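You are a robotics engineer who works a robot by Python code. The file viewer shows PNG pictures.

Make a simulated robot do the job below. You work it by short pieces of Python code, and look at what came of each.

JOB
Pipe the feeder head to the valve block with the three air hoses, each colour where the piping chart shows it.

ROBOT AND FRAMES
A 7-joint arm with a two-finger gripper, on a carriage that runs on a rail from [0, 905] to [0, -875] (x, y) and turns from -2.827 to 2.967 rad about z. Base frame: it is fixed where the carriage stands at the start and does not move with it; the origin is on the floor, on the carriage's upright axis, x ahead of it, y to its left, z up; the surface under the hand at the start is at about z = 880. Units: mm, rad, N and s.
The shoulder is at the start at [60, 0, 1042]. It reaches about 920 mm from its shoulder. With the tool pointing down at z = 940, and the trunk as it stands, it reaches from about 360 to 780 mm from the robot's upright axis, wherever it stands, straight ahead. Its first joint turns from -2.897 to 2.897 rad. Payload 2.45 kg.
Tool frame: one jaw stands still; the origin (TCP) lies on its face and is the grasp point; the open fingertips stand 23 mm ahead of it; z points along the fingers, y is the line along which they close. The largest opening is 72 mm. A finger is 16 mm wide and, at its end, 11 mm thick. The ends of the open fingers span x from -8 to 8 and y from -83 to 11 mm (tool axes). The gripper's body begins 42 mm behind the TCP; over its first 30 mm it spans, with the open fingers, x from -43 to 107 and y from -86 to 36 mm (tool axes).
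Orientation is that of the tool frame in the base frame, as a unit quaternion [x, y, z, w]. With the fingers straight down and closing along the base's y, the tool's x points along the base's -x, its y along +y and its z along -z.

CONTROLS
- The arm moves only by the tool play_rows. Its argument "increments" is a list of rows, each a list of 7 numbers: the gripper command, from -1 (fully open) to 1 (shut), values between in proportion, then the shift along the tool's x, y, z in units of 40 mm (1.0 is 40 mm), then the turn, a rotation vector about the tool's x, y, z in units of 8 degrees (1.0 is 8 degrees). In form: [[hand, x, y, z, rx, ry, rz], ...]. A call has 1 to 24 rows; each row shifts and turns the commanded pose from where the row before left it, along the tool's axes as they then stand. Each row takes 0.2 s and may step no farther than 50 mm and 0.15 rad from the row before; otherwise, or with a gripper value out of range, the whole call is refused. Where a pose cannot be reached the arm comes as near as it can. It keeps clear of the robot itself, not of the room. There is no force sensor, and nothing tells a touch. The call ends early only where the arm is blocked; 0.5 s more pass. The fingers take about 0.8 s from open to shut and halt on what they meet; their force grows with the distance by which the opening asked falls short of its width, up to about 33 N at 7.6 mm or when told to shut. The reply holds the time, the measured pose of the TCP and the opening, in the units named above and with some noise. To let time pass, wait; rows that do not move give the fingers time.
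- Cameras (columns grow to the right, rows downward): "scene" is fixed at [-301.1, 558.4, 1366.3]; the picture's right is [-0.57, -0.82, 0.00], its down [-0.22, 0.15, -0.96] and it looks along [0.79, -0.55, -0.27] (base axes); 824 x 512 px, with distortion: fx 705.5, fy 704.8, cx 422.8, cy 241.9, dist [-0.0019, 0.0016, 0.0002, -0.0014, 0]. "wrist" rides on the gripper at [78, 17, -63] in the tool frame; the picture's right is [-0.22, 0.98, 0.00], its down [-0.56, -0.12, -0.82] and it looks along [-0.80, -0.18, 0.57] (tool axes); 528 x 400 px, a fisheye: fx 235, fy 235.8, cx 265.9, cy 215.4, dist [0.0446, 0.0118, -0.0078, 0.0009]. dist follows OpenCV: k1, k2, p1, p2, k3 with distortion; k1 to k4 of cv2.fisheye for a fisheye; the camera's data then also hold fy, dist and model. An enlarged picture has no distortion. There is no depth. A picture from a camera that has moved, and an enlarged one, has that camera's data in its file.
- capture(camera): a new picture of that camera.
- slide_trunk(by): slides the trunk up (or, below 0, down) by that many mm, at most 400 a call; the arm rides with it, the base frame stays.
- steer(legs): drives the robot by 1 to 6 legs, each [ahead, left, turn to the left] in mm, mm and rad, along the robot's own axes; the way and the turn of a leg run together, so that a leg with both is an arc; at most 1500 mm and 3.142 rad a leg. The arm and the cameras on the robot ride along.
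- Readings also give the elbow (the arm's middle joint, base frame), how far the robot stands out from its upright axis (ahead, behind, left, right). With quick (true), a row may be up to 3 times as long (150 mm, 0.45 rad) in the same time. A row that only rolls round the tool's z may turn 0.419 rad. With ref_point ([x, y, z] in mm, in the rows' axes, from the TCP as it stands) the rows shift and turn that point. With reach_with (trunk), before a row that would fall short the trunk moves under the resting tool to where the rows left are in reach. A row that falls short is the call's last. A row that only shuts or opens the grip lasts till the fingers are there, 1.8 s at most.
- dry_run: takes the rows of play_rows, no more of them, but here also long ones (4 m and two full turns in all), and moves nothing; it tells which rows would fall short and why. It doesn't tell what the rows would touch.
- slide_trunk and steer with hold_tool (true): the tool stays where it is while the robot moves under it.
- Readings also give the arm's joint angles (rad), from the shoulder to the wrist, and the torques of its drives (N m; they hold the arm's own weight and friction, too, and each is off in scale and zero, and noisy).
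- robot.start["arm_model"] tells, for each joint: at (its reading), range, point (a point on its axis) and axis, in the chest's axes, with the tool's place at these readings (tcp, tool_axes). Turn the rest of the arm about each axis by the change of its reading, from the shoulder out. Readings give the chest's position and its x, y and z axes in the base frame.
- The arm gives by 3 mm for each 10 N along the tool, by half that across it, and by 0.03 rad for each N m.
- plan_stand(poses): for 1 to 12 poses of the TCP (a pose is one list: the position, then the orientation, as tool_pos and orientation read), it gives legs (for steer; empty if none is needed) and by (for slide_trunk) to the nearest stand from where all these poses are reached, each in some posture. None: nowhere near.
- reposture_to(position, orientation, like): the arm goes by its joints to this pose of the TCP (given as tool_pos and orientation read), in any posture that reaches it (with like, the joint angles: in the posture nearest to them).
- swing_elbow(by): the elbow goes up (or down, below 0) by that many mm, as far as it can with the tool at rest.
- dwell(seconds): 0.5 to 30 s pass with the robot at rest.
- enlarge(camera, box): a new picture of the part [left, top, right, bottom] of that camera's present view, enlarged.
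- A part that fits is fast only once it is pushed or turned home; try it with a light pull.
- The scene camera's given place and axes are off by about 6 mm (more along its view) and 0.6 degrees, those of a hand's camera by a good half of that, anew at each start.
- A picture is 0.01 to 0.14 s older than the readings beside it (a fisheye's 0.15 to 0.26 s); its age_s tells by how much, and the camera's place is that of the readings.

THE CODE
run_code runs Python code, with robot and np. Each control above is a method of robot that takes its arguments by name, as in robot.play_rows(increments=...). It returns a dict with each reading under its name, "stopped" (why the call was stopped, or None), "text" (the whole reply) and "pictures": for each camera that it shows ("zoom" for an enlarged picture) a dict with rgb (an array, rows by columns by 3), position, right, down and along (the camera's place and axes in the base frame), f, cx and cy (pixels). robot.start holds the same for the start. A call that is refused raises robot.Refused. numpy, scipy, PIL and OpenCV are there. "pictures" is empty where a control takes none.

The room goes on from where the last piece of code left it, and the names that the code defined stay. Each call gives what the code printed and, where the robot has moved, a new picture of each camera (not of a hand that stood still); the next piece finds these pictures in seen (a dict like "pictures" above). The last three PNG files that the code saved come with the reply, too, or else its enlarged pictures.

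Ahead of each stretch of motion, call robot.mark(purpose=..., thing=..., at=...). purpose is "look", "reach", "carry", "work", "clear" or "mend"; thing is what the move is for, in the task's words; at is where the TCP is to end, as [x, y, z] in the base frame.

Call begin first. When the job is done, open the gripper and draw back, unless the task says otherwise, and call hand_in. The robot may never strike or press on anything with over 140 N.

Request:
begin()

```text
The code runs in /workdir/runs/start0.
t: 0.0
tool_pos: [375.9, -289.5, 1269.5]
orientation: [0.0, 1.0, 0.0, 0.0]
finger_gap: 71.8
joint angles: [0.684, 0.161, -0.07, 1.484, -0.555, 1.81, -1.321]
joint torques: [-0.6, -11.95, -1.14, -9.65, -0.3, 0.03, 0.09]
elbow: [137.5, -67.6, 1437.1]
trunk travel left (down, up): [-525.0, 65.0]
robot x, y, heading: [-1.1, -1.2, -0.003]
stands out: [434.0, 228.0, 1115.0, 1085.0]
chest position: [0.9, 0.9, 1042.8]
chest axes: [[1.0, 0.0, 0.0], [0.0, 1.0, 0.0], [0.0, 0.0, 1.0]]
at 0 s; pictures: scene, wrist
```

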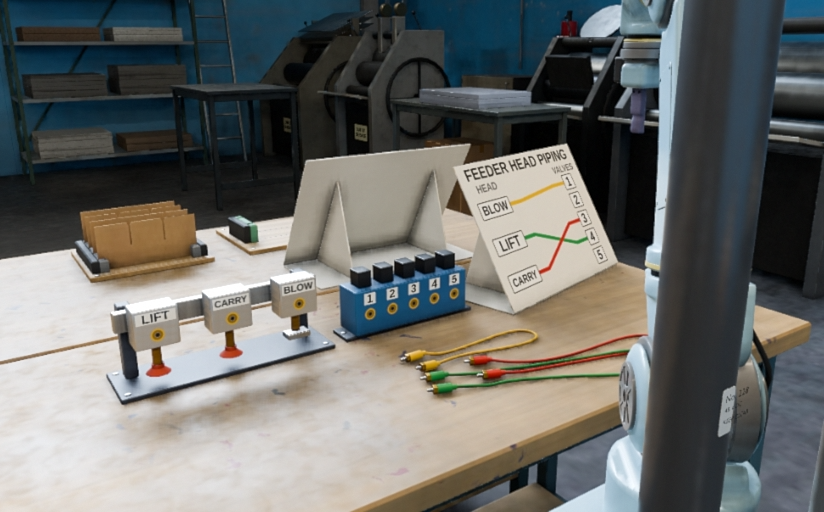

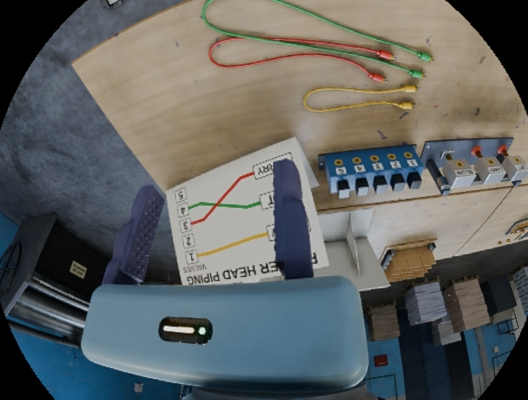

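```python
import json
from PIL import Image
print(robot.start.keys())
for k,v in robot.start.items():
    if k not in('pictures',): print(k, v)
for c,p in robot.start['pictures'].items():
    print(c,{k:v for k,v in p.items() if k!='rgb'})
Z={}
Z['chart']=robot.enlarge(camera='scene',box=[440,130,640,320])['pictures']['zoom']
Z['valve']=robot.enlarge(camera='scene',box=[325,240,480,350])['pictures']['zoom']
Z['head']=robot.enlarge(camera='scene',box=[95,255,345,410])['pictures']['zoom']
for k in Z: print(k,Z[k]['rgb'].shape,{a:b for a,b in Z[k].items() if a!='rgb'})
```

```text
dict_keys(['stopped', 'text', 't', 'tool_pos', 'orientation', 'finger_gap', 'joint angles', 'joint torques', 'elbow', 'trunk travel left (down, up)', 'robot x, y, heading', 'stands out', 'chest position', 'chest axes', 'pictures', 'arm_model'])
stopped None
text t: 0.0
tool_pos: [375.9, -289.5, 1269.5]
orientation: [0.0, 1.0, 0.0, 0.0]
finger_gap: 71.8
joint angles: [0.684, 0.161, -0.07, 1.484, -0.555, 1.81, -1.321]
joint torques: [-0.6, -11.95, -1.14, -9.65, -0.3, 0.03, 0.09]
elbow: [137.5, -67.6, 1437.1]
trunk travel left (down, up): [-525.0, 65.0]
robot x, y, heading: [-1.1, -1.2, -0.003]
stands out: [434.0, 228.0, 1115.0, 1085.0]
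chest position: [0.9, 0.9, 1042.8]
chest axes: [[1.0, 0.0, 0.0], [0.0, 1.0, 0.0], [0.0, 0.0, 1.0]]
t 0.0
tool_pos [375.9, -289.5, 1269.5]
orientation [0.0, 1.0, 0.0, 0.0]
finger_gap 71.8
joint angles [0.684, 0.161, -0.07, 1.484, -0.555, 1.81, -1.321]
joint torques [-0.6, -11.95, -1.14, -9.65, -0.3, 0.03, 0.09]
elbow [137.5, -67.6, 1437.1]
trunk travel left (down, up) [-525.0, 65.0]
robot x, y, heading [-1.1, -1.2, -0.003]
stands out [434.0, 228.0, 1115.0, 1085.0]
chest position [0.9, 0.9, 1042.8]
chest axes [[1.0, 0.0, 0.0], [0.0, 1.0, 0.0], [0.0, 0.0, 1.0]]
arm_model {'at': [0.68417, 0.16109, -0.06929, 1.48283, -0.55589, 1.80991, -1.32034], 'range': [[-2.86234, 2.86234], [-1.46608, 2.05949], [-2.56563, 2.56563], [0.03491, 2.56563], [-2.86234, 2.86234], [-2.86234, 2.86234], [-3.00197, 3.00197]], 'point': [[60.0, 0.0, -168.4], [60.0, 0.0, 0.0], [75.1, -12.3, 120.2], [138.0, -67.0, 394.5], [215.7, -139.3, 425.2], [376.1, -289.7, 409.2], [376.1, -289.7, 339.2]], 'axis': [[0.0, 0.0, -1.0], [0.632, 0.7749, 0.0], [0.1242, -0.1013, 0.9871], [0.6834, 0.7299, -0.0111], [0.7275, -0.6823, -0.0725], [0.8389, 0.2146, -0.5001], [0.0001, -0.0001, -1.0]], 'slides': [False, False, False, False, False, False, False], 'tcp': [376.1, -289.7, 227.6], 'tool_axes': [[-1.0, -0.0001, -0.0001], [-0.0001, 1.0, -0.0001], [0.0001, -0.0001, -1.0]]}
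scene {'position': array([-301.1,  558.4, 1366.3]), 'right': array([-0.5721, -0.8202,  0.    ]), 'down': array([-0.2212,  0.1543, -0.9629]), 'along': array([ 0.7898, -0.5509, -0.2698]), 'f': 705.5, 'cx': 422.8, 'cy': 241.9, 'fy': 704.8, 'dist': array([-0.0019,  0.0016,  0.0002, -0.0014,  0.    ]), 'model': 'radial', 'age_s': 0.019}
wrist {'position': array([ 298. , -271.9, 1331.8]), 'right': array([0.2168, 0.9762, 0.001 ]), 'down': array([ 0.56  , -0.1251,  0.8189]), 'along': array([ 0.7996, -0.1769, -0.5739]), 'f': 235.0, 'cx': 265.9, 'cy': 215.4, 'fy': 235.8, 'dist': array([ 0.0446,  0.0118, -0.0078,  0.0009]), 'model': 'fisheye', 'age_s': 0.257}
chart (511, 824, 3) {'position': array([-301.1,  558.4, 1366.3]), 'right': array([-0.5721, -0.8202,  0.    ]), 'down': array([-0.2212,  0.1543, -0.9629]), 'along': array([ 0.7898, -0.5509, -0.2698]), 'f': 1893.4, 'cx': 96.8, 'cy': 300.8, 'age_s': 0.019}
valve (511, 824, 3) {'position': array([-301.1,  558.4, 1366.3]), 'right': array([-0.5721, -0.8202,  0.    ]), 'down': array([-0.2212,  0.1543, -0.9629]), 'along': array([ 0.7898, -0.5509, -0.2698]), 'f': 3274.5, 'cx': 505.9, 'cy': 8.6, 'age_s': 0.019}
head (511, 824, 3) {'position': array([-301.1,  558.4, 1366.3]), 'right': array([-0.5721, -0.8202,  0.    ]), 'down': array([-0.2212,  0.1543, -0.9629]), 'along': array([ 0.7898, -0.5509, -0.2698]), 'f': 2323.3, 'cx': 1078.6, 'cy': -43.1, 'age_s': 0.019}
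at 0 s; pictures: 002_zoom.png, 003_zoom.png, 004_zoom.png
```

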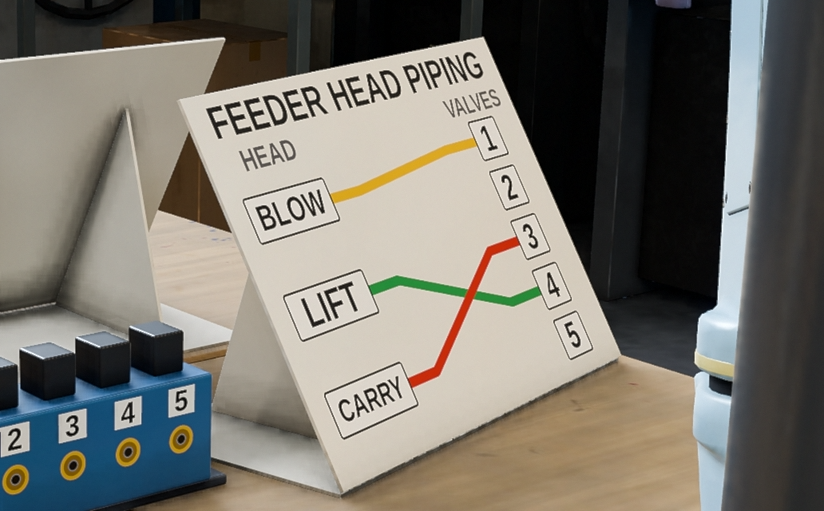

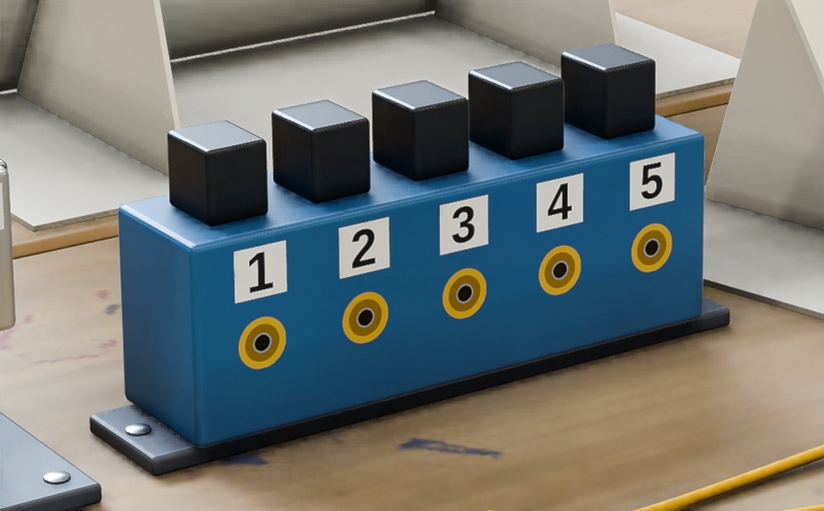

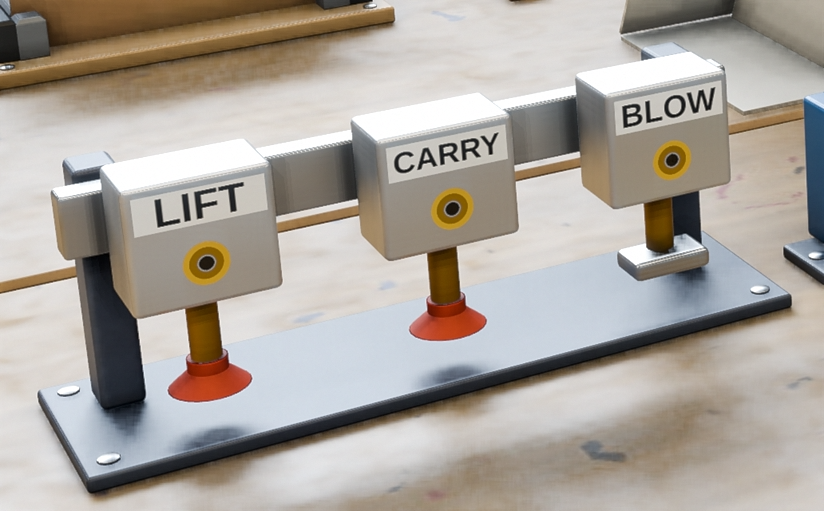

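```python
Z['plugs']=robot.enlarge(camera='scene',box=[390,320,530,407])['pictures']['zoom']
Z['wplugs']=robot.enlarge(camera='wrist',box=[350,35,450,125])['pictures']['zoom']
Z['whoses']=robot.enlarge(camera='wrist',box=[180,0,450,140])['pictures']['zoom']
for k in ['plugs','wplugs','whoses']: print(k,Z[k]['rgb'].shape,{a:b for a,b in Z[k].items() if a!='rgb'})
```

```text
plugs (511, 824, 3) {'position': array([-301.1,  558.4, 1366.3]), 'right': array([-0.5721, -0.8202,  0.    ]), 'down': array([-0.2212,  0.1543, -0.9629]), 'along': array([ 0.7898, -0.5509, -0.2698]), 'f': 4135.4, 'cx': 193.4, 'cy': -458.3, 'age_s': 0.019}
wplugs (528, 528, 3) {'position': array([ 298. , -271.9, 1331.8]), 'right': array([0.2168, 0.9762, 0.001 ]), 'down': array([ 0.56  , -0.1251,  0.8189]), 'along': array([ 0.7996, -0.1769, -0.5739]), 'f': 637.0, 'cx': -247.9, 'cy': 775.4, 'age_s': 0.257}
whoses (528, 528, 3) {'position': array([ 298. , -271.9, 1331.8]), 'right': array([0.2168, 0.9762, 0.001 ]), 'down': array([ 0.56  , -0.1251,  0.8189]), 'along': array([ 0.7996, -0.1769, -0.5739]), 'f': 198.8, 'cx': 101.5, 'cy': 426.2, 'age_s': 0.257}
at 0 s; pictures: 005_zoom.png, 006_zoom.png, 007_zoom.png
```

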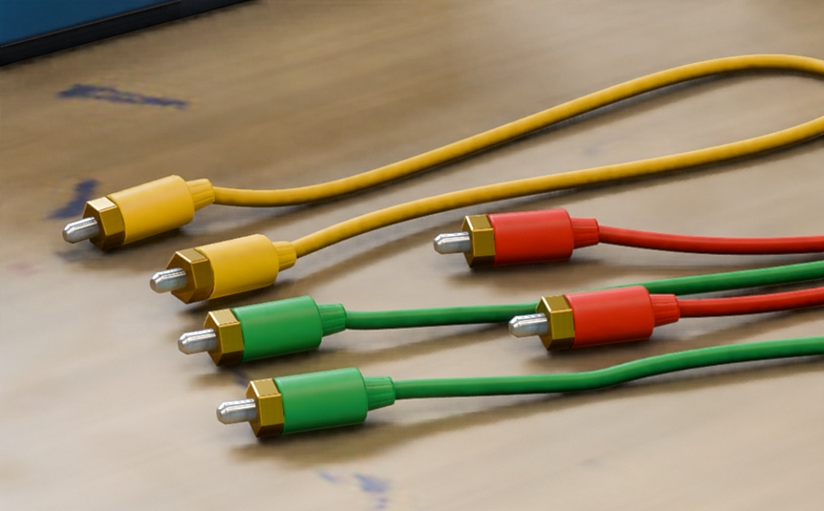

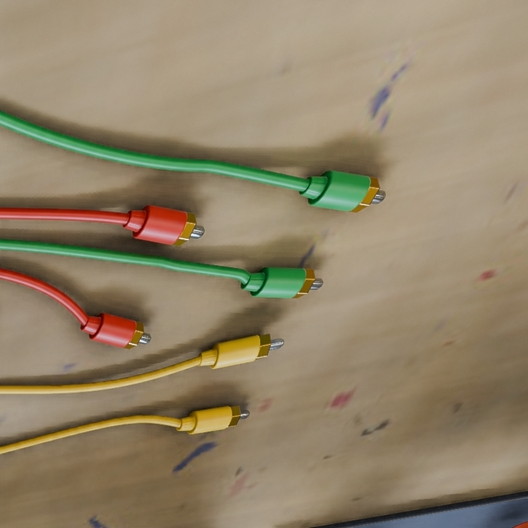

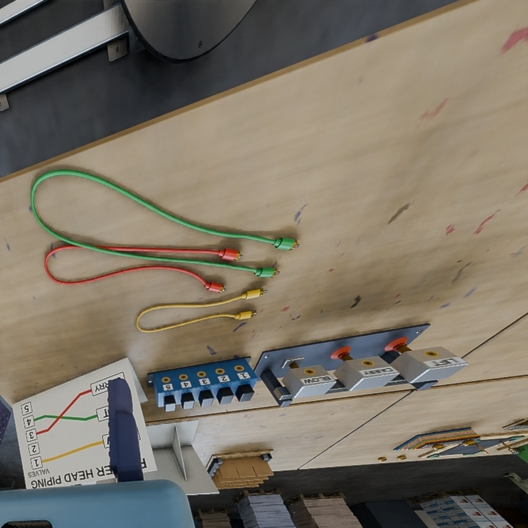

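```python
Z['wvalve']=robot.enlarge(camera='wrist',box=[315,135,425,205])['pictures']['zoom']
Z['whead']=robot.enlarge(camera='wrist',box=[420,125,528,200])['pictures']['zoom']
Z['wloops']=robot.enlarge(camera='wrist',box=[190,0,330,120])['pictures']['zoom']
for k in ['wvalve','whead','wloops']: print(k,Z[k]['rgb'].shape,{a:b for a,b in Z[k].items() if a!='rgb'})
```

```text
wvalve (528, 528, 3) {'position': array([ 298. , -271.9, 1331.8]), 'right': array([0.2168, 0.9762, 0.001 ]), 'down': array([ 0.56  , -0.1251,  0.8189]), 'along': array([ 0.7996, -0.1769, -0.5739]), 'f': 878.1, 'cx': -186.2, 'cy': 463.2, 'age_s': 0.257}
whead (528, 528, 3) {'position': array([ 298. , -271.9, 1331.8]), 'right': array([0.2168, 0.9762, 0.001 ]), 'down': array([ 0.56  , -0.1251,  0.8189]), 'along': array([ 0.7996, -0.1769, -0.5739]), 'f': 453.3, 'cx': -340.4, 'cy': 429.9, 'age_s': 0.257}
wloops (528, 528, 3) {'position': array([ 298. , -271.9, 1331.8]), 'right': array([0.2168, 0.9762, 0.001 ]), 'down': array([ 0.56  , -0.1251,  0.8189]), 'along': array([ 0.7996, -0.1769, -0.5739]), 'f': 630.6, 'cx': 287.2, 'cy': 795.6, 'age_s': 0.257}
at 0 s; pictures: 008_zoom.png, 009_zoom.png, 010_zoom.png
```

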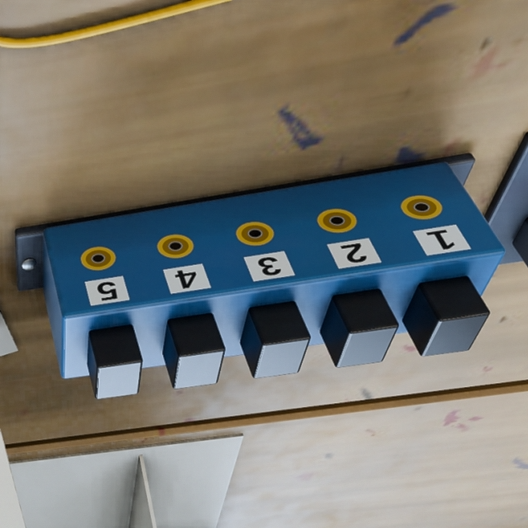

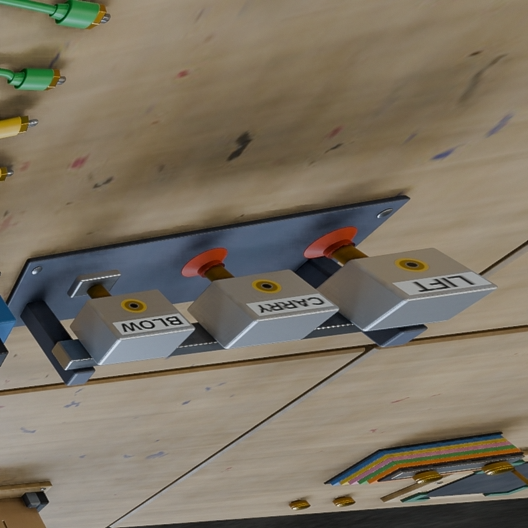

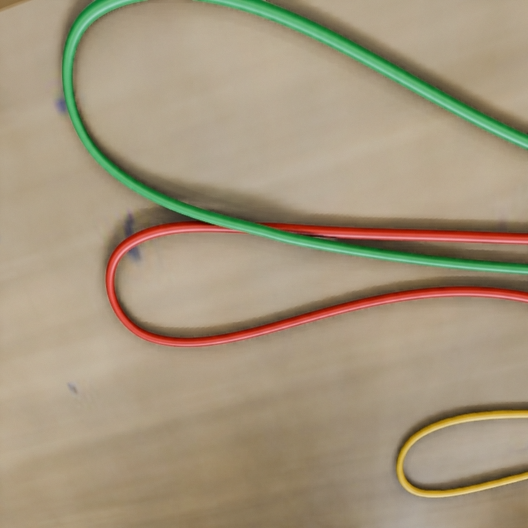

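```python
import cv2
from scipy.spatial.transform import Rotation as Rot
np.set_printoptions(precision=1,suppress=True,linewidth=160)
def ray(p,u,v):
    if p.get('model')=='fisheye':
        K=np.array([[p['f'],0,p['cx']],[0,p['fy'],p['cy']],[0,0,1]])
        x,y=cv2.fisheye.undistortPoints(np.array([[[u,v]]],float),K,np.array(p['dist'],float))[0,0]
    else:
        x=(u-p['cx'])/p['f']; y=(v-p['cy'])/p.get('fy',p['f'])
    d=x*p['right']+y*p['down']+p['along']
    return np.array(p['position'],float), d/np.linalg.norm(d)
def tri(*rs):
    A=np.zeros((3,3));b=np.zeros(3)
    for o,d in rs:
        M=np.eye(3)-np.outer(d,d);A+=M;b+=M@o
    X=np.linalg.solve(A,b)
    return X,[float(np.linalg.norm(np.cross(X-o,d))) for o,d in rs]
def onz(p,u,v,z):
    o,d=ray(p,u,v); return o+d*(z-o[2])/d[2]
def proj(p,X):
    X=np.atleast_2d(np.array(X,float))-p['position']
    c=np.stack([X@p['right'],X@p['down'],X@p['along']],1)
    if p.get('model')=='fisheye':
        r=np.hypot(c[:,0],c[:,1]);th=np.arctan2(r,c[:,2]);k=p['dist']
        td=th*(1+k[0]*th**2+k[1]*th**4+k[2]*th**6+k[3]*th**8)
        return np.stack([p['cx']+p['f']*td*c[:,0]/r,p['cy']+p['fy']*td*c[:,1]/r],1)
    return np.stack([p['cx']+p['f']*c[:,0]/c[:,2],p['cy']+p.get('fy',p['f'])*c[:,1]/c[:,2]],1)
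obs={'v1':(('valve',262,343),('wvalve',421.5,207.5)),'v2':(('valve',365,317.5),('wvalve',337,220.5)),'v3':(('valve',464.5,293),('wvalve',255,233.5)),
'v4':(('valve',560,270),('wvalve',175.5,246)),'v5':(('valve',652,247.5),('wvalve',98.5,258.5)),
'LIFT':(('head',206.5,263),('whead',412,265)),'CARRY':(('head',452,208.5),('whead',266.5,286)),'BLOW':(('head',672,160),('whead',133.5,305)),
'y1tip':(('plugs',64,235),('wplugs',249,413)),'y2tip':(('plugs',151,284),('wplugs',284,343)),'g1tip':(('plugs',179,344),('wplugs',323,284)),'g2tip':(('plugs',218,413),('wplugs',385,195)),
'r1tip':(('plugs',434,244),('wplugs',151,338)),'r2tip':(('plugs',510,327),('wplugs',204,232)),
'y1b':(('plugs',213,194),('wplugs',180,424)),'y2b':(('plugs',295,251),('wplugs',203,359)),'g1b':(('plugs',345,319),('wplugs',245,280)),'g2b':(('plugs',393,390),('wplugs',307,186)),
'r1b':(('plugs',598,233),('wplugs',85,323)),'r2b':(('plugs',678,307),('wplugs',128,219)),
'hplate_fl':(('head',91,485),('whead',409,197)),'hplate_fr':(('head',791,297),('whead',28,259)),
}
P0={}
for k,v in obs.items():
    X,e=tri(*[ray(Z[a],u,w) for a,u,w in v]);P0[k]=X;print(k,X,np.round(e,1))
for k in ['y1','y2','g1','g2','r1','r2']:
    d=P0[k+'tip']-P0[k+'b'];print(k,d,np.linalg.norm(d),np.degrees(np.arctan2(d[1],d[0])))
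```

```text
v1 [680.6 -11.4 927.4] [7.3 7.3]
v2 [679.6 -55.6 927.9] [7.3 7.3]
v3 [678.5 -99.8 928.6] [7.5 7.5]
v4 [ 677.5 -143.7  929. ] [7.8 7.8]
v5 [ 676.5 -187.6  929.7] [8.1 8.1]
LIFT [686.1 335.  971. ] [5.9 5.9]
CARRY [684.5 225.6 971.6] [5.8 5.8]
BLOW [682.5 116.4 972.4] [5.8 5.8]
y1tip [567.6   1.8 888. ] [7.7 7.7]
y2tip [524.2   3.5 891.3] [8.2 8.2]
g1tip [497.   13.8 888.1] [8.4 8.4]
g2tip [460.8  26.9 887.5] [7.9 7.9]
r1tip [504.9 -74.8 888.6] [8.4 8.4]
r2tip [456.2 -60.9 887.8] [8.7 8.7]
y1b [562.6 -42.9 890.9] [8.8 8.8]
y2b [523.  -41.2 889.6] [9.2 9.2]
g1b [485.4 -30.2 887.2] [8.5 8.5]
g2b [446.9 -15.5 887.6] [9. 9.]
r1b [ 487.1 -115.9  888. ] [9.4 9.4]
r2b [ 440.5 -103.2  887.9] [9.5 9.5]
hplate_fl [681.8 393.6 884.7] [6.7 6.7]
hplate_fr [677.2  57.9 886.8] [5.5 5.5]
y1 [ 5.1 44.7 -2.9] 45.098301489188636 83.54603212788997
y2 [ 1.2 44.7  1.6] 44.784896901608256 88.42340271875571
g1 [11.6 43.9  0.9] 45.43112198245952 75.18861592626195
g2 [14.  42.4 -0.1] 44.65133106043328 71.79334232901239
r1 [17.8 41.1  0.7] 44.779832607364646 66.57847175708783
r2 [15.7 42.3 -0.2] 45.08328092733976 69.6102478466187
at 0 s; pictures: none, as the robot has not moved
```

```python
Z['fing']=robot.enlarge(camera='wrist',box=[80,130,340,330])['pictures']['zoom']
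Z['sgrip']=robot.enlarge(camera='scene',box=[560,0,720,150])['pictures']['zoom']
Z['fix']=robot.enlarge(camera='wrist',box=[230,150,350,290])['pictures']['zoom']
for i in range(3):
    r=robot.capture(camera='wrist'); print({k:v for k,v in r.items() if k not in('pictures','text')}); p=r['pictures']['wrist']; print(p['position'].tolist(),p['along'].tolist(),p['right'].tolist())
for k in ['fing','fix']: print(k,Z[k]['rgb'].shape,{a:b for a,b in Z[k].items() if a in('f','cx','cy')})
# block geometry from the scene view, on the plane of the ports
def onx(p,u,v,x):
    o,d=ray(p,u,v); return o+d*(x-o[0])/d[0]
print('port1',onx(Z['valve'],262,343,680),'top edge',onx(Z['valve'],193,247,680),'bottom',onx(Z['valve'],198,446,680))
for n,a,b in [('coil1 front top +y',(210,152),(467,316)),('coil1 front top -y',(266,141),(428,321)),('coil5 front top +y',(613,69),(138,362)),('block top +y',(193,247),(503,249))]:
    print(n,tri(ray(Z['valve'],*a),ray(Z['wvalve'],*b)))
```

```text
{'stopped': None, 'taken': ''}
[298.0, -271.9, 1331.8] [0.7996, -0.1769, -0.5739] [0.2168, 0.9762, 0.001]
{'stopped': None, 'taken': ''}
[298.0, -271.9, 1331.8] [0.7996, -0.1769, -0.5739] [0.2168, 0.9762, 0.001]
{'stopped': None, 'taken': ''}
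[298.0, -271.9, 1331.8] [0.7996, -0.1769, -0.5739] [0.2168, 0.9762, 0.001]
fing (528, 528, 3) {'f': 374.8, 'cx': 396.8, 'cy': 229.1}
fix (528, 528, 3) {'f': 833.0, 'cx': 170.1, 'cy': 245.4}
port1 [680.  -15.9 920.3] top edge [680.   12.1 963.7] bottom [680.   12.2 886.1]
coil1 front top +y (array([702.3,  -5.9, 994.7]), [4.735097073926504, 4.735097073926266])
coil1 front top -y (array([698.5, -27.1, 996.7]), [5.458807707358118, 5.458807707358346])
coil5 front top +y (array([ 689.4, -178.4, 1002.1]), [7.400061720958477, 7.400061720958635])
block top +y (array([682.1,  14.2, 968.4]), [5.531828401354889, 5.531828401354949])
at 0 s; pictures: 011_zoom.png, 012_zoom.png, 013_zoom.png
```

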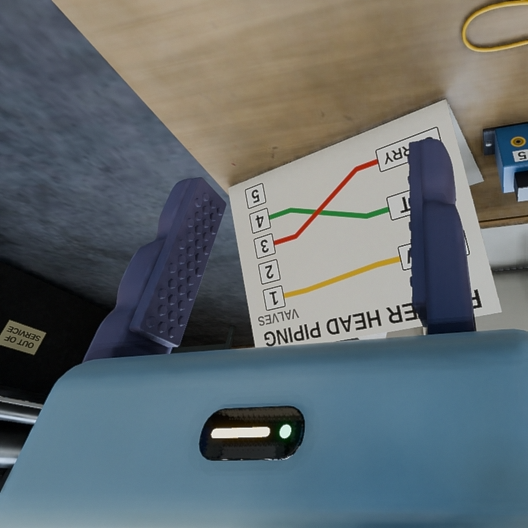

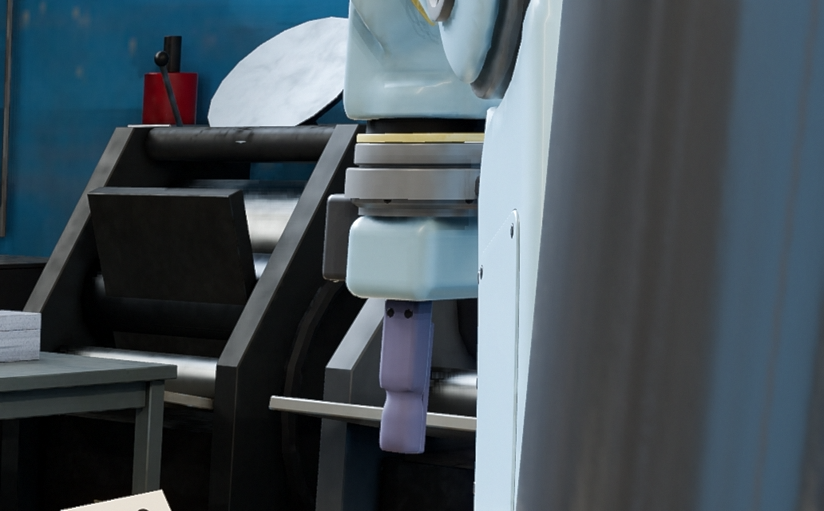

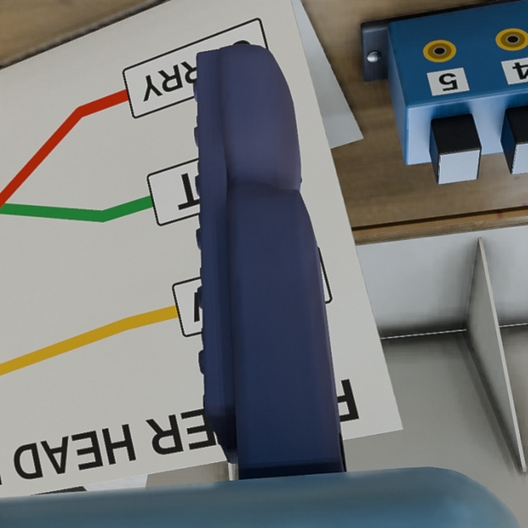

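```python
print('fixed tip predicted in scene',proj(Z['sgrip'],[[375.9,-289.5+5.5,1246.5],[375.9+8,-289.5+9,1246.5],[375.9-8,-289.5+9,1246.5],[375.9,-289.5+5.5,1311.5],[375.9+43,-289.5,1311.5]]))
for n,a,b in [('chart bl',(341,495),(443,100)),('chart br',(620,357),(229,187))]:
    print(n,tri(ray(Z['chart'],*a),ray(Z['fing'],*b)))
S0=robot.start['pictures']['scene'];W0=robot.start['pictures']['wrist']
print('chart foot back',tri(ray(Z['chart'],210,459),ray(Z['fing'],483,179)))
print('chart tl ray',[onx(Z['chart'],180,101,x) for x in (650,700,750)])
for nm,pts in {'green':[(275,242),(200,228),(130,197),(70,172),(40,183),(33,205),(50,232),(90,248),(180,262),(255,270)],'red':[(220,253),(100,247),(60,248),(46,262),(65,283),(110,275),(160,268),(205,285)],'yellow':[(243,297),(200,308),(160,305),(137,320),(150,331),(190,322),(235,316)]}.items():
    Q=np.array([onz(Z['whoses'],u,v,884) for u,v in pts]);print(nm,Q[:,:2].round(0).tolist(),np.linalg.norm(np.diff(Q,axis=0),axis=1).sum())
```

```text
fixed tip predicted in scene [[378.2 441.8]
 [358.  440.6]
 [387.9 444.2]
 [390.4 287.3]
 [319.3 282.6]]
chart bl (array([ 619.6, -282.9,  884.6]), [8.577877395354088, 8.577877395354243])
chart br (array([ 706.9, -670.3,  892.9]), [11.62310025830516, 11.623100258304978])
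chart foot back (array([ 738.7, -244.1,  903.8]), [31.290682902400043, 31.290682902399844])
chart tl ray [array([ 650. , -169.7, 1163.3]), array([ 700. , -208. , 1152.6]), array([ 750. , -246.2, 1142. ])]
green [[456.0, -6.0], [410.0, -133.0], [353.0, -240.0], [312.0, -319.0], [311.0, -364.0], [329.0, -385.0], [362.0, -372.0], [396.0, -313.0], [449.0, -160.0], [492.0, -23.0]] 826.4999836873449
red [[451.0, -93.0], [398.0, -296.0], [384.0, -364.0], [397.0, -396.0], [435.0, -374.0], [441.0, -287.0], [451.0, -195.0], [498.0, -109.0]] 635.1312908528822
yellow [[537.0, -29.0], [540.0, -111.0], [516.0, -194.0], [537.0, -243.0], [569.0, -216.0], [567.0, -128.0], [575.0, -33.0]] 447.6692565405713
at 0 s; pictures: none, as the robot has not moved
```

```python
from scipy.spatial.transform import Slerp
from scipy.interpolate import CubicSpline, PchipInterpolator
def Rpl(yaw,tilt,roll=0):
    y=np.radians(yaw);t=np.radians(tilt)
    f=np.array([np.cos(y),np.sin(y),0]);u=np.array([0,0,1.])
    z=np.sin(t)*f-np.cos(t)*u;x=-np.cos(t)*f-np.sin(t)*u
    return Rot.from_rotvec(f*np.radians(roll))*Rot.from_matrix(np.stack([x,np.cross(z,x),z],1))
def gcmd(w): return float(np.clip(1-2*w/72,-1,1))
CMD={'p':np.array(robot.start['tool_pos'],float),'R':Rot.from_quat(robot.start['orientation']),'g':-1.0}
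LAST=robot.start
def to_rows(poses,gs,p=None,R=None):
    p=CMD['p'] if p is None else p;R=CMD['R'] if R is None else R;rows=[]
    for (q,Q),g in zip(poses,gs):
        s=R.inv().apply(q-p)/40;r=(R.inv()*Q).as_rotvec()/np.radians(8)
        rows.append([float(g)]+[float(a) for a in s]+[float(a) for a in r]);p,R=q,Q
    return rows
def path(wps,vmax=38,wmax=0.125,nmin=2,ease=0.6):
    # smooth path through waypoints [(p,R)], from the commanded pose
    Pp=np.array([CMD['p']]+[np.array(w[0],float) for w in wps]);Rs=[CMD['R']]+[w[1] for w in wps]
    rv=np.array([(r*Rs[0].inv()).as_rotvec() for r in Rs])
    seg=[max(np.linalg.norm(Pp[i+1]-Pp[i])/vmax,(Rs[i+1]*Rs[i].inv()).magnitude()/wmax,1e-3) for i in range(len(wps))]
    t=np.r_[0,np.cumsum(seg)]
    fp=PchipInterpolator(t,Pp);fr=PchipInterpolator(t,rv)
    n=max(nmin,int(np.ceil(t[-1])))
    while True:
        s=np.arange(1,n+1)/n; s=(1-ease)*s+ease*(0.5-0.5*np.cos(np.pi*s))
        poses=[(fp(a*t[-1]),Rot.from_rotvec(fr(a*t[-1]))*Rs[0]) for a in s]
        rows=np.array(to_rows(poses,[0]*n))
        if np.linalg.norm(rows[:,1:4],axis=1).max()*40<=min(49,vmax*1.28) and np.linalg.norm(rows[:,4:],axis=1).max()*np.radians(8)<=0.148: return poses
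        n+=1
LOG=[]
def play(poses,gs,show=True):
    global LAST
    if np.isscalar(gs): gs=[gs]*len(poses)
    for i in range(0,len(poses),24):
        r=robot.play_rows(increments=to_rows(poses[i:i+24],gs[i:i+24]))
        CMD['p'],CMD['R']=poses[i:i+24][-1];CMD['g']=gs[i:i+24][-1];LAST=r
        LOG.append((CMD['p'].copy(),CMD['R'],{k:v for k,v in r.items() if k!='pictures'}))
        if r['stopped']: print('STOPPED',r['stopped'],r['text']);break
    if show: status()
    return r
def status():
    r=LAST;e=(Rot.from_quat(r['orientation'])*CMD['R'].inv()).as_rotvec()
    print('t',r['t'],'pos',r['tool_pos'],'err',np.array(r['tool_pos'])-CMD['p'],'roterr mrad',e*1000,'gap',r['finger_gap'],'\n q',r['joint angles'],'tq',r['joint torques'],'elbow',r['elbow'],'chest',r['chest position'])
def dry(seq):
    rows=to_rows(seq,[0]*len(seq));print(robot.dry_run(increments=rows)['text'])
TILT=15;G=np.array([0,-8,17.5])
def tcp_for(X,R,g=G): return np.array(X,float)-R.apply(g)
Ry=Rpl(84,TILT);R0=Rpl(0,TILT)
dry([(tcp_for([567,-22,1000],Ry),Ry),(tcp_for([567,-22,888],Ry),Ry),(tcp_for([630,-11,927],R0),R0),(tcp_for([665,-11,927],R0),R0),(tcp_for([640,-11,1000],R0),R0),(tcp_for([525,-20,888],Ry),Ry),(tcp_for([670,116,972],R0),R0),(tcp_for([660,-144,928],R0),R0),(tcp_for([450,0,888],Rpl(72,TILT)),Rpl(72,TILT)),(tcp_for([670,335,972],R0),R0)])
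```

```text
every row is in reach
at 0 s; pictures: scene, wrist
```

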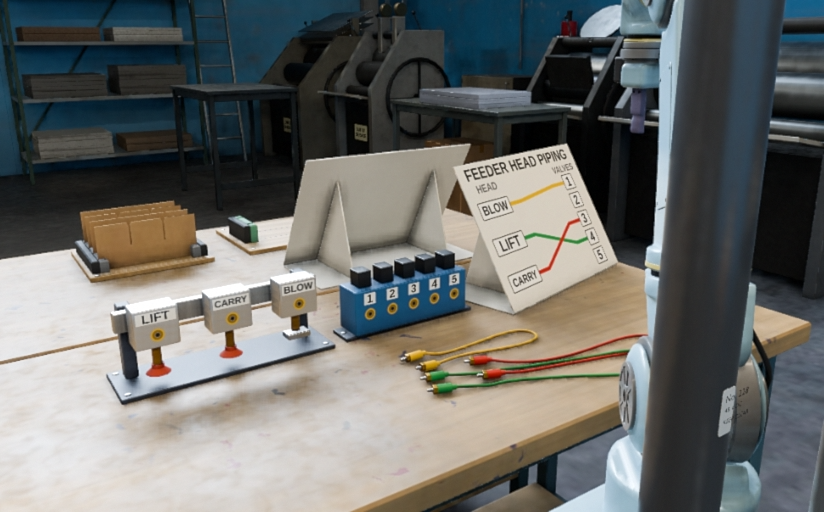

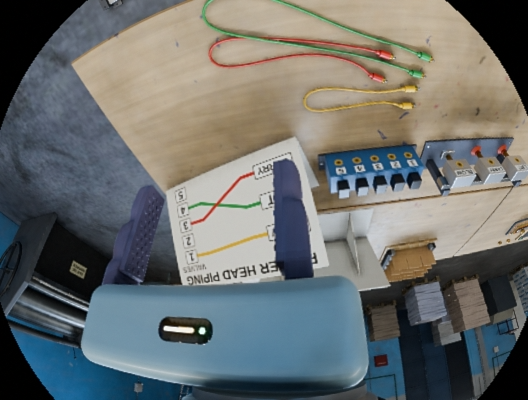

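```python
PORTS={k:P0[k].copy() for k in ['v1','v2','v3','v4','v5','BLOW','CARRY','LIFT']}
def zoom_at(cam,base,X,half=None,uv=None):
    u,v=proj(base,X)[0] if uv is None else uv
    H,W=base['rgb'].shape[:2]
    if half is None: half=40
    hw,hh=(half,half) if cam=='wrist' else (half*1.61,half)
    l=int(np.clip(u-hw,0,W-2*hw));t=int(np.clip(v-hh,0,H-2*hh))
    return robot.enlarge(camera=cam,box=[l,t,int(l+2*hw),int(t+2*hh)])['pictures']['zoom']
def ring(p,X,uv=None,rad=10.0,dbg=None):
    # ellipse fit of the outer edge of the yellow ring
    c=proj(p,X)[0];a=np.linspace(0,2*np.pi,72,endpoint=False)
    E=proj(p,np.array(X)+rad*np.stack([0*a,np.cos(a),np.sin(a)],1))-c
    if uv is not None: c=np.array(uv,float)
    im=p['rgb'].astype(np.float32);yel=(im[...,0]+im[...,1])/2-im[...,2]
    if uv is None:
        m=((yel>45)&(im[...,0]>im[...,1])&(im[...,2]<0.5*im[...,0])).astype(np.uint8)
        n,lab,st,ce=cv2.connectedComponentsWithStats(m)
        A=cv2.contourArea(E.astype(np.float32))
        ok=[i for i in range(1,n) if 0.4*A<st[i,4]<1.3*A]
        if not ok: return None
        c=ce[min(ok,key=lambda i:np.linalg.norm(ce[i]-c))]
    from scipy.ndimage import map_coordinates,gaussian_filter1d
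    for it in range(2):
        pts=[];s=np.linspace(0.7,1.35,131)
        for e in E:
            q=c+s[:,None]*e;v=gaussian_filter1d(map_coordinates(yel,[q[:,1],q[:,0]],order=1),3);d=np.gradient(v);i=np.argmin(d)
            if 2<i<128 and v[max(i-15,0)]-v[min(i+15,130)]>20: pts.append(q[i])
        pts=np.array(pts,np.float32)
        if len(pts)<45: return None
        el=cv2.fitEllipse(pts);c=np.array(el[0])
    # perspective offset of the ellipse's centre
    off=np.array(cv2.fitEllipse((E+500).astype(np.float32))[0])-500
    e0=cv2.fitEllipse((E+500).astype(np.float32))[1]
    if dbg is not None:
        im2=p['rgb'].copy();cv2.ellipse(im2,el,(255,0,0),1);R_=int(max(el[1])*0.8)
        dbg.append(cv2.resize(cv2.getRectSubPix(im2,(2*R_,2*R_),tuple(map(float,c))),(200,200),interpolation=cv2.INTER_CUBIC))
    return c-off,max(el[1])/max(e0)*rad,len(pts)
VIEWS={'S':{'cam':'scene','pose':S0},'W0':{'cam':'wrist','pose':W0}}
OBS=[]  # (view,name,x,y normalised,sigma rad)
def addobs(view,name,p,uv,sig=0.7):
    if p.get('model')=='fisheye':
        o,d=ray(p,*uv);c=np.array([d@p['right'],d@p['down'],d@p['along']])
    else: c=np.array([(uv[0]-p['cx'])/p['f'],(uv[1]-p['cy'])/p['f'],1])
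    OBS.append((view,name,c/np.linalg.norm(c),sig/(p['f']*np.linalg.norm(c/c[2]))))
dbg=[]
for k,X in PORTS.items():
    for view,cam,base,(zn,u,v) in [('S','scene',S0,obs[k][0]),('W0','wrist',W0,obs[k][1])]:
        o,d=ray(Z[zn],u,v);Xv=o+d*np.linalg.norm(X-o)
        p=zoom_at(cam,base,Xv,half=40 if cam=='scene' else 22)
        r=ring(p,Xv,uv=proj(p,Xv)[0],dbg=dbg)
        print(k,view,p['f'],None if r is None else (r[0]-proj(p,Xv)[0],round(r[1],2),r[2]))
        if r is not None: addobs(view,k,p,r[0])
while len(dbg)%4: dbg.append(dbg[0]*0)
Image.fromarray(np.vstack([np.hstack(dbg[i:i+4]) for i in range(0,len(dbg),4)])).save('dbg.png')
```

```text
v1 S 4503.8 (array([ 0.3, -1. ]), 10.0, 72)
v1 W0 1810.0 (array([-1.3, -1.6]), 9.76, 72)
v2 S 4503.8 (array([ 0.4, -0.6]), 9.98, 72)
v2 W0 1969.7 (array([-1.5, -0.8]), 9.75, 72)
v3 S 4503.8 (array([-0.1, -0.2]), 9.98, 72)
v3 W0 1969.7 (array([-1.5, -0.9]), 9.73, 72)
v4 S 4499.0 (array([-0.3, -0.2]), 9.99, 72)
v4 W0 1969.7 (array([-1.5, -0.6]), 9.72, 72)
v5 S 4499.0 (array([-0.6, -0.1]), 9.98, 72)
v5 W0 1969.7 (array([-1.9, -1.2]), 9.68, 72)
BLOW S 4503.8 (array([-0.1, -0.4]), 9.93, 72)
BLOW W0 1330.5 (array([0.1, 1.3]), 9.69, 72)
CARRY S 4503.8 (array([ 0.5, -0.3]), 9.95, 72)
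CARRY W0 1006.6 (array([-0.7, -0.4]), 9.68, 72)
LIFT S 4503.8 (array([ 0.2, -0.7]), 9.97, 72)
LIFT W0 848.4 (array([-1. , -0.8]), 9.61, 72)
at 0 s; pictures: dbg.png
```

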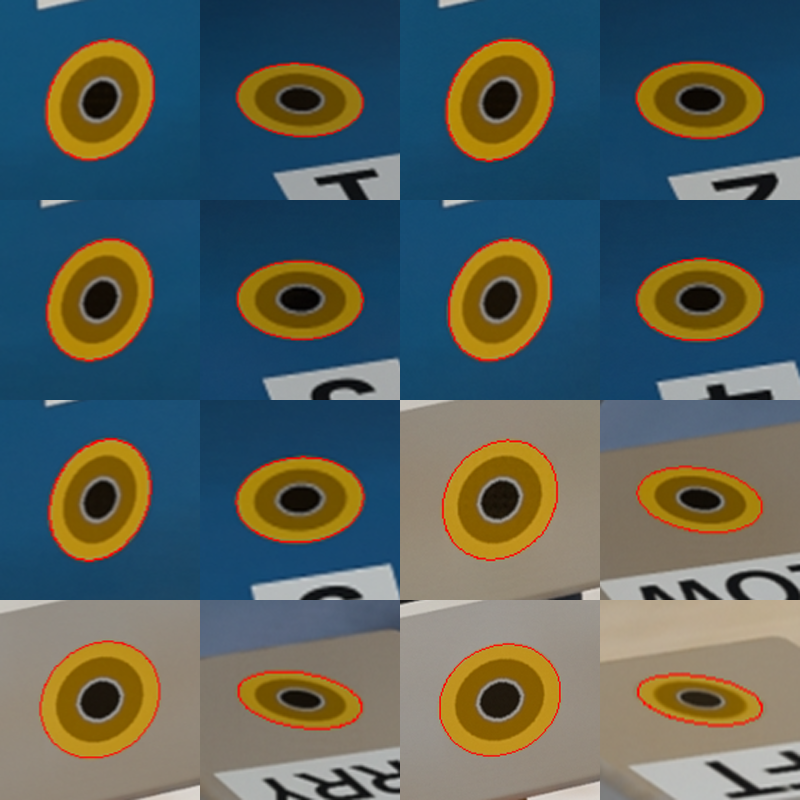

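```python
Z['w0_y']=robot.enlarge(camera='wrist',box=[385,75,430,120])['pictures']['zoom']
Z['w0_g']=robot.enlarge(camera='wrist',box=[398,42,443,87])['pictures']['zoom']
Z['w0_r']=robot.enlarge(camera='wrist',box=[360,42,405,87])['pictures']['zoom']
robot.mark(purpose='reach',thing='yellow hose, plug for valve 1',at=[560,-25,906])
Ra=Rpl(52,9)
ps=path([(np.array([500,-110,1085.]),Ra)])
r=play(ps,list(np.linspace(-1,gcmd(44),len(ps)+1)[1:]))
print(len(ps))
def grab(name):
    p=robot.capture(camera='wrist')['pictures']['wrist'];VIEWS[name]={'cam':'wrist','pose':p,'tool':(np.array(LAST['tool_pos']),Rot.from_quat(LAST['orientation'])),'cmd':(CMD['p'].copy(),CMD['R'])}
    Rt=VIEWS[name]['tool'][1];print(name,'cam in tool',Rt.inv().apply(p['position']-LAST['tool_pos']),np.round(Rt.inv().apply(p['along'])*1000,1),np.round(Rt.inv().apply(p['right'])*1000,1));return p
W1=grab('W1')
```

```text
t 2.3 pos [500.8, -109.1, 1083.3] err [ 0.8  0.9 -1.7] roterr mrad [ 1.7 -0.3 -1.8] gap 44.5 
 q [0.464, 0.304, 0.204, 1.885, -0.176, 1.054, -1.524] tq [-0.25, -14.55, -0.45, -8.38, -0.04, -0.05, 0.1] elbow [205.1, -63.7, 1421.0] chest [0.8, 0.9, 1042.8]
9
W1 cam in tool [ 78.1  17.6 -63.2] [-798.2 -179.3  575.1] [-218.8  975.7    0.4]
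at 2 s; pictures: scene, wrist, 035_zoom.png, 036_zoom.png, 037_zoom.png
```

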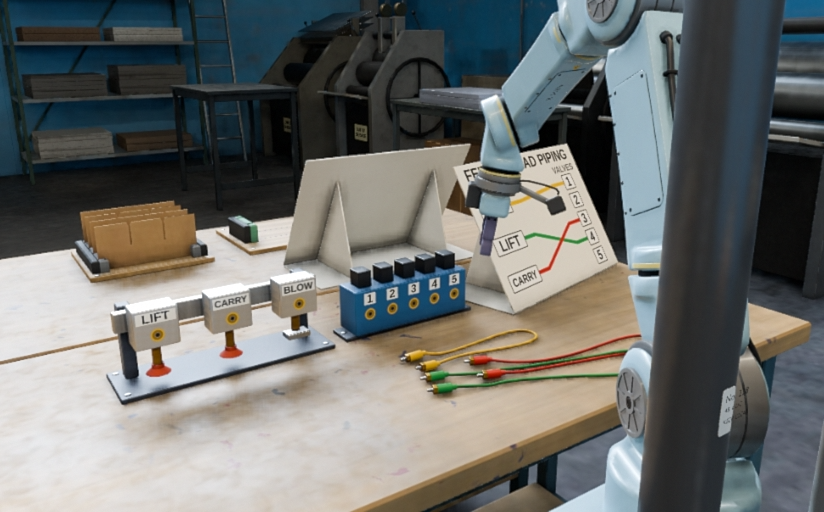

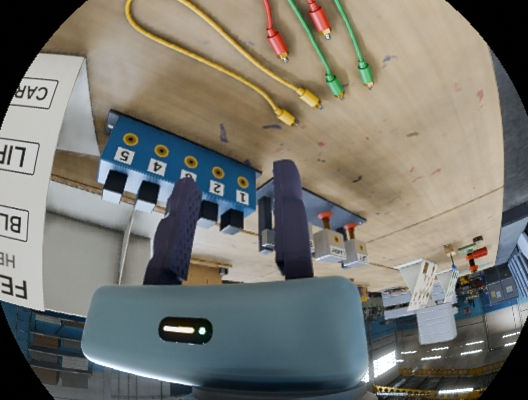

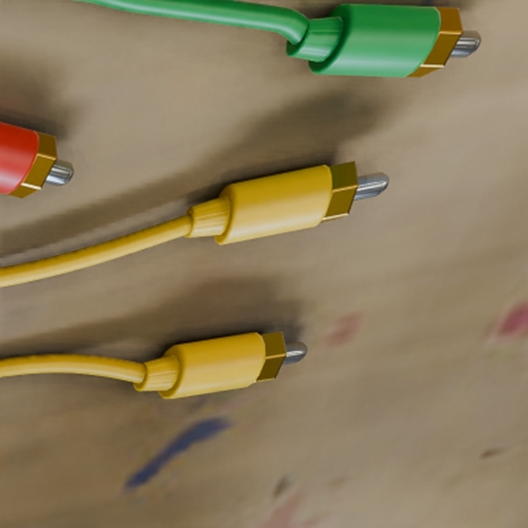

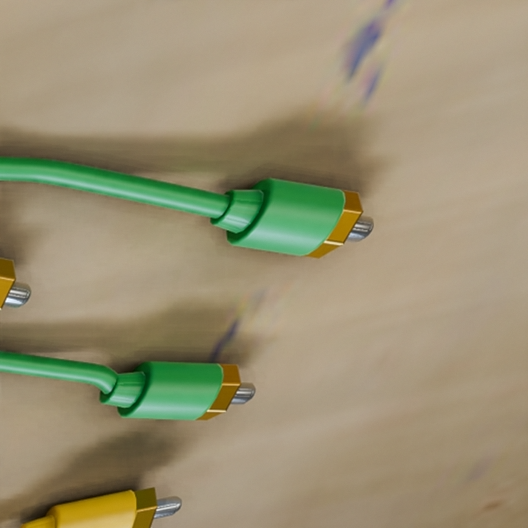

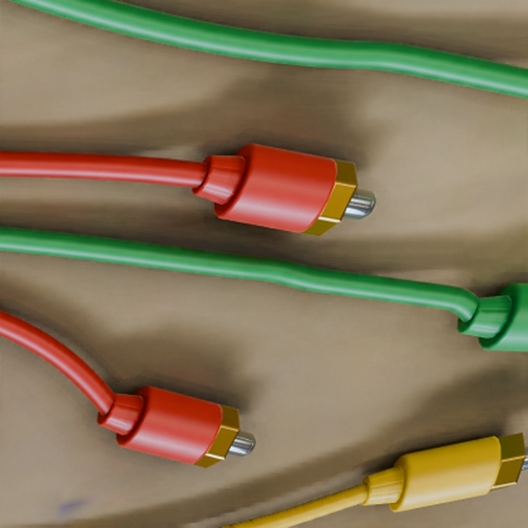

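```python
def savedbg(dbg,n=4,name='dbg.png'):
    dbg=list(dbg)
    if not dbg: return
    while len(dbg)%n: dbg.append(dbg[0]*0)
    Image.fromarray(np.vstack([np.hstack(dbg[i:i+n]) for i in range(0,len(dbg),n)])).save(name)
dbg=[]
for k,uv in {'v1':(243,183),'v2':(217.5,172.5),'v3':(191,161.5),'v4':(161.5,150.5),'v5':(130.5,139)}.items():
    X=PORTS[k];o,d=ray(W1,*uv);Xv=o+d*np.linalg.norm(X-o)
    p=zoom_at('wrist',W1,Xv,half=22);r=ring(p,Xv,uv=proj(p,Xv)[0],dbg=dbg)
    print(k,proj(W1,X)[0],None if r is None else (r[0]-proj(p,Xv)[0],round(r[1],2),r[2]))
    if r is not None: addobs('W1',k,p,r[0])
savedbg(dbg,5)
Z['w1_y']=robot.enlarge(camera='wrist',box=[268,76,328,136])['pictures']['zoom']
Z['w1_g']=robot.enlarge(camera='wrist',box=[318,45,378,105])['pictures']['zoom']
Z['w1_r']=robot.enlarge(camera='wrist',box=[262,0,336,74])['pictures']['zoom']
Image.fromarray(np.hstack([Z[k]['rgb'] for k in ['w1_y','w1_g','w1_r']])).save('a.png')
```

```text
v1 [236.7 178.6] (array([-0.3, -5.6]), 9.55, 72)
v2 [211.1 168.2] (array([7.1, 0.8]), 9.52, 72)
v3 [182.8 157. ] (array([0.7, 4.3]), 9.51, 72)
v4 [152.3 145.1] (array([1.4, 2.8]), 9.52, 72)
v5 [120.2 133.1] (array([1.6, 2.6]), 9.53, 72)
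at 2 s; pictures: dbg.png, a.png
```

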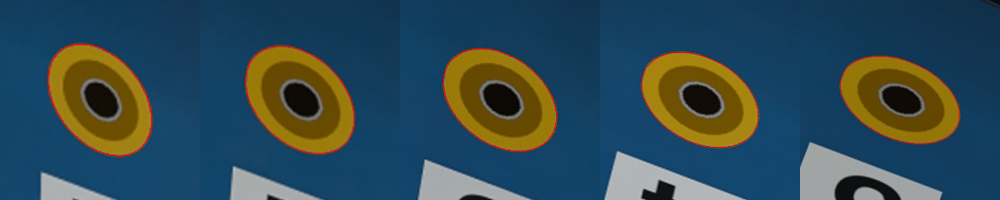

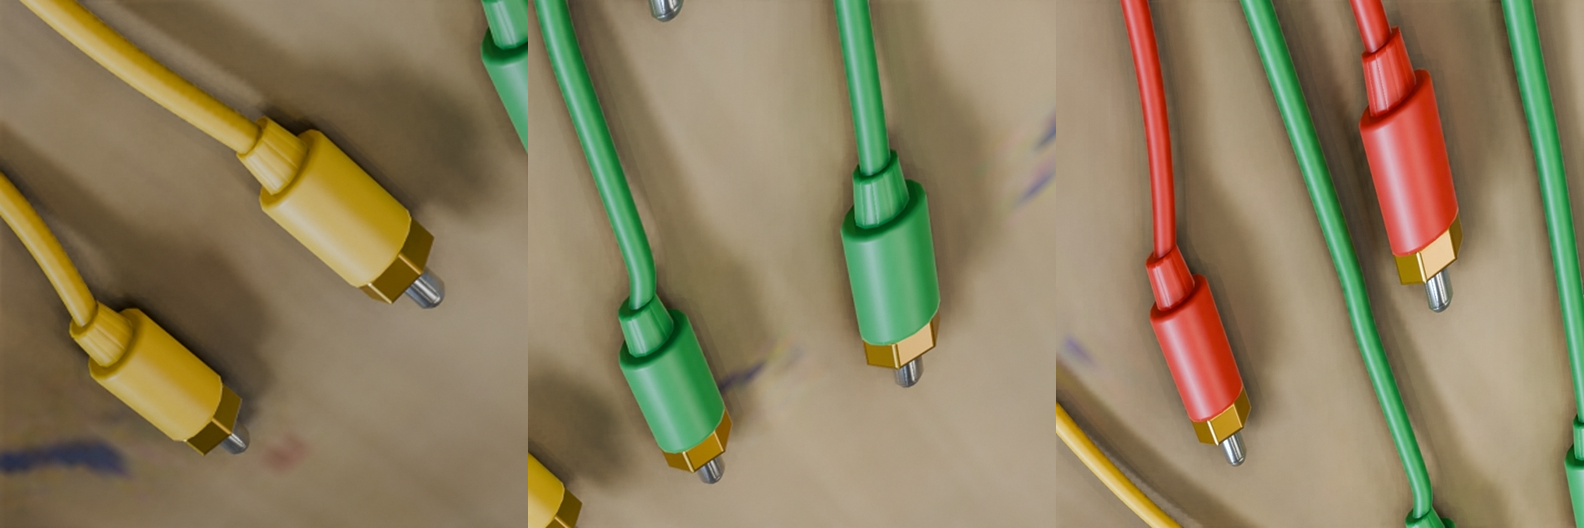

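```python
from scipy.optimize import least_squares
for k in ['y1','y2','g1','g2','r1','r2']:
    for e in ('tip','b'):
        a=obs[k+e][0];addobs('S',k+e,Z[a[0]],a[1:],2)
for zn,view,dx,d in [('w0_y','W0',0,{'y1tip':(307,350),'y1b':(142,376),'y2tip':(388,181),'y2b':(190,224)}),('w0_g','W0',0,{'g2tip':(372,225),'g2b':(222,208),'g1tip':(254,391),'g1b':(109,388)}),('w0_r','W0',0,{'r2tip':(375,201),'r2b':(201,176),'r1tip':(254,443),'r1b':(106,410)}),
    ('w1_y','W1',0,{'y1tip':(244,449),'y1b':(85,319),'y2tip':(438,302),'y2b':(252,141)}),('w1_g','W1',528,{'g1tip':(713,479),'g1b':(641,305),'g2tip':(908,382),'g2b':(876,166)}),('w1_r','W1',1056,{'r1tip':(1237,462),'r1b':(1165,256),'r2tip':(1440,308),'r2b':(1381,44)})]:
    for k,(u,v) in d.items(): addobs(view,k,Z[zn],(u-dx,v),3)
def camR(p): 
    M=np.stack([p['right'],p['down'],p['along']],1);U,_,Vt=np.linalg.svd(M);return U@Vt
CAL={'scene':np.zeros(6),'wrist':np.zeros(6)};JIT={}
def corr(p,cam,jit=None,cal=None):
    c=(cal or CAL)[cam].copy()
    if jit is not None: c=c+jit
    M=camR(p);return np.array(p['position'])+M@c[:3],M@Rot.from_rotvec(c[3:]/1000).as_matrix()
def fixed(p,cam,view=None):
    o,M=corr(p,cam,JIT.get(view));q=dict(p);q.update(position=o,right=M[:,0],down=M[:,1],along=M[:,2]);return q
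PT={k:v.copy() for k,v in P0.items()}
EXTRA=[]
def ba(verbose=True):
    names=sorted({o[1] for o in OBS});wv=[v for v in VIEWS if VIEWS[v]['cam']=='wrist']
    x0=np.r_[CAL['scene'],CAL['wrist'],np.concatenate([JIT.get(v,np.zeros(6)) for v in wv]),np.concatenate([PT[n] for n in names])]
    ni={n:i for i,n in enumerate(names)};vl=list(VIEWS);vi={v:i for i,v in enumerate(vl)}
    oi=np.array([ni[o[1]] for o in OBS]);ov=np.array([vi[o[0]] for o in OBS]);od=np.array([o[2] for o in OBS]);osg=np.array([o[3] for o in OBS])
    e1=np.cross(od,[0,1,0]);e1/=np.linalg.norm(e1,axis=1)[:,None];e2=np.cross(od,e1)
    def un(x):
        cal={'scene':x[:6],'wrist':x[6:12]};jit={v:x[12+6*i:18+6*i] for i,v in enumerate(wv)};return cal,jit,x[12+6*len(wv):].reshape(-1,3)
    def res(x):
        cal,jit,X=un(x);C={v:corr(VIEWS[v]['pose'],VIEWS[v]['cam'],jit.get(v),cal) for v in vl}
        O=np.array([C[v][0] for v in vl])[ov];M=np.array([C[v][1] for v in vl])[ov]
        c=np.einsum('nji,nj->ni',M,X[oi]-O);c/=np.linalg.norm(c,axis=1)[:,None]
        r=[np.stack([(c*e1).sum(1),(c*e2).sum(1)],1).ravel()/np.repeat(osg,2)]
        r+=[cal['scene']/[6,6,10,10,10,10],cal['wrist']/[3,3,4,5,5,5]]+[jit[v]/[.3,.3,.3,1,1,1] for v in wv]
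        g=lambda n:X[ni[n]]
        V=np.array([g('v%d'%i) for i in range(1,6)]);H=np.array([g(n) for n in('BLOW','CARRY','LIFT')])
        r+=[np.diff(V,2,axis=0).ravel()/0.05,np.diff(V[:,2])/0.03,np.diff(H,2,axis=0).ravel()/0.05,np.diff(H[:,2])/0.05]
        for f in EXTRA: r.append(np.atleast_1d(f(g,C,cal)))
        return np.concatenate(r)
    s=least_squares(res,x0,loss='soft_l1',f_scale=2);cal,jit,X=un(s.x);CAL.update(cal);JIT.update(jit)
    sd=np.sqrt(np.diag(np.linalg.inv(s.jac.T@s.jac)));_,sj,sX=un(sd)
    for n in names: PT[n]=X[ni[n]].copy()
    rr=np.linalg.norm(s.fun[:2*len(OBS)].reshape(-1,2),axis=1)
    print('cost',round(s.cost,1),'n',len(OBS),'scene',CAL['scene'],'wrist',CAL['wrist'],'sd',sd[6:12])
    print('bad',[(o[0],o[1],round(a,1)) for o,a in zip(OBS,rr) if a>3])
    if verbose:
        for n in names: print(n,PT[n],sX[ni[n]])
        for v in wv: print(v,JIT[v])
ba()
for k in ['y1','y2','g1','g2','r1','r2']:
    d=PT[k+'tip']-PT[k+'b'];print(k,d,round(np.linalg.norm(d),1),round(np.degrees(np.arctan2(d[1],d[0])),1))
print(proj(fixed(Z['sgrip'],'scene'),[[375.9,-289.5+5.5,1246.5]]))
```

```text
cost 21.7 n 57 scene [ -3.5   1.3 -10.1   2.4 -10.6   2.6] wrist [-2.7 -2.  -9.7 -1.4 -0.3 -2.3] sd [1.7 2.9 2.3 2.4 3.7 2.5]
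bad []
BLOW [687.7 130.3 969.4] [2.5 2.5 3.7]
CARRY [687.5 240.9 969.4] [2.7 2.8 3.7]
LIFT [687.3 351.5 969.4] [2.9 3.3 3.7]
g1b [486.7 -20.2 883.1] [1.6 1.7 3.7]
g1tip [498.6  23.6 883.2] [1.6 1.8 3.7]
g2b [447.2  -6.5 883. ] [1.4 1.6 3.6]
g2tip [461.7  36.8 883. ] [1.5 1.7 3.7]
r1b [ 489.6 -108.2  882.9] [1.6 1.7 3.7]
r1tip [508.4 -66.9 883.1] [1.7 1.7 3.7]
r2b [441.9 -96.  883.1] [1.4 1.5 3.6]
r2tip [457.6 -52.8 882.8] [1.5 1.6 3.7]
v1 [687.9  -0.4 922.3] [2.4 2.2 3.8]
v2 [688.  -45.7 922.3] [2.3 2.2 3.8]
v3 [688.  -91.  922.3] [2.3 2.2 3.8]
v4 [ 688.1 -136.3  922.3] [2.3 2.2 3.8]
v5 [ 688.2 -181.6  922.3] [2.3 2.3 3.8]
y1b [567.  -33.3 885.6] [1.9 1.9 3.8]
y1tip [571.3  12.6 883.3] [1.9 1.9 3.8]
y2b [526.9 -32.7 883.7] [1.7 1.8 3.7]
y2tip [526.1  13.8 886.5] [1.7 1.8 3.7]
W0 [ 0.  -0.1 -0.  -0.4  1.5 -1.3]
W1 [-0.1  0.  -0.   0.3 -1.5  1.2]
y1 [ 4.3 45.9 -2.3] 46.1 84.6
y2 [-0.8 46.6  2.8] 46.6 91.0
g1 [11.9 43.9  0.1] 45.4 74.9
g2 [14.6 43.3 -0. ] 45.7 71.4
r1 [18.8 41.3  0.2] 45.4 65.6
r2 [15.7 43.2 -0.3] 46.0 70.0
[[405.8 445.1]]
at 2 s; pictures: none, as the robot has not moved
```

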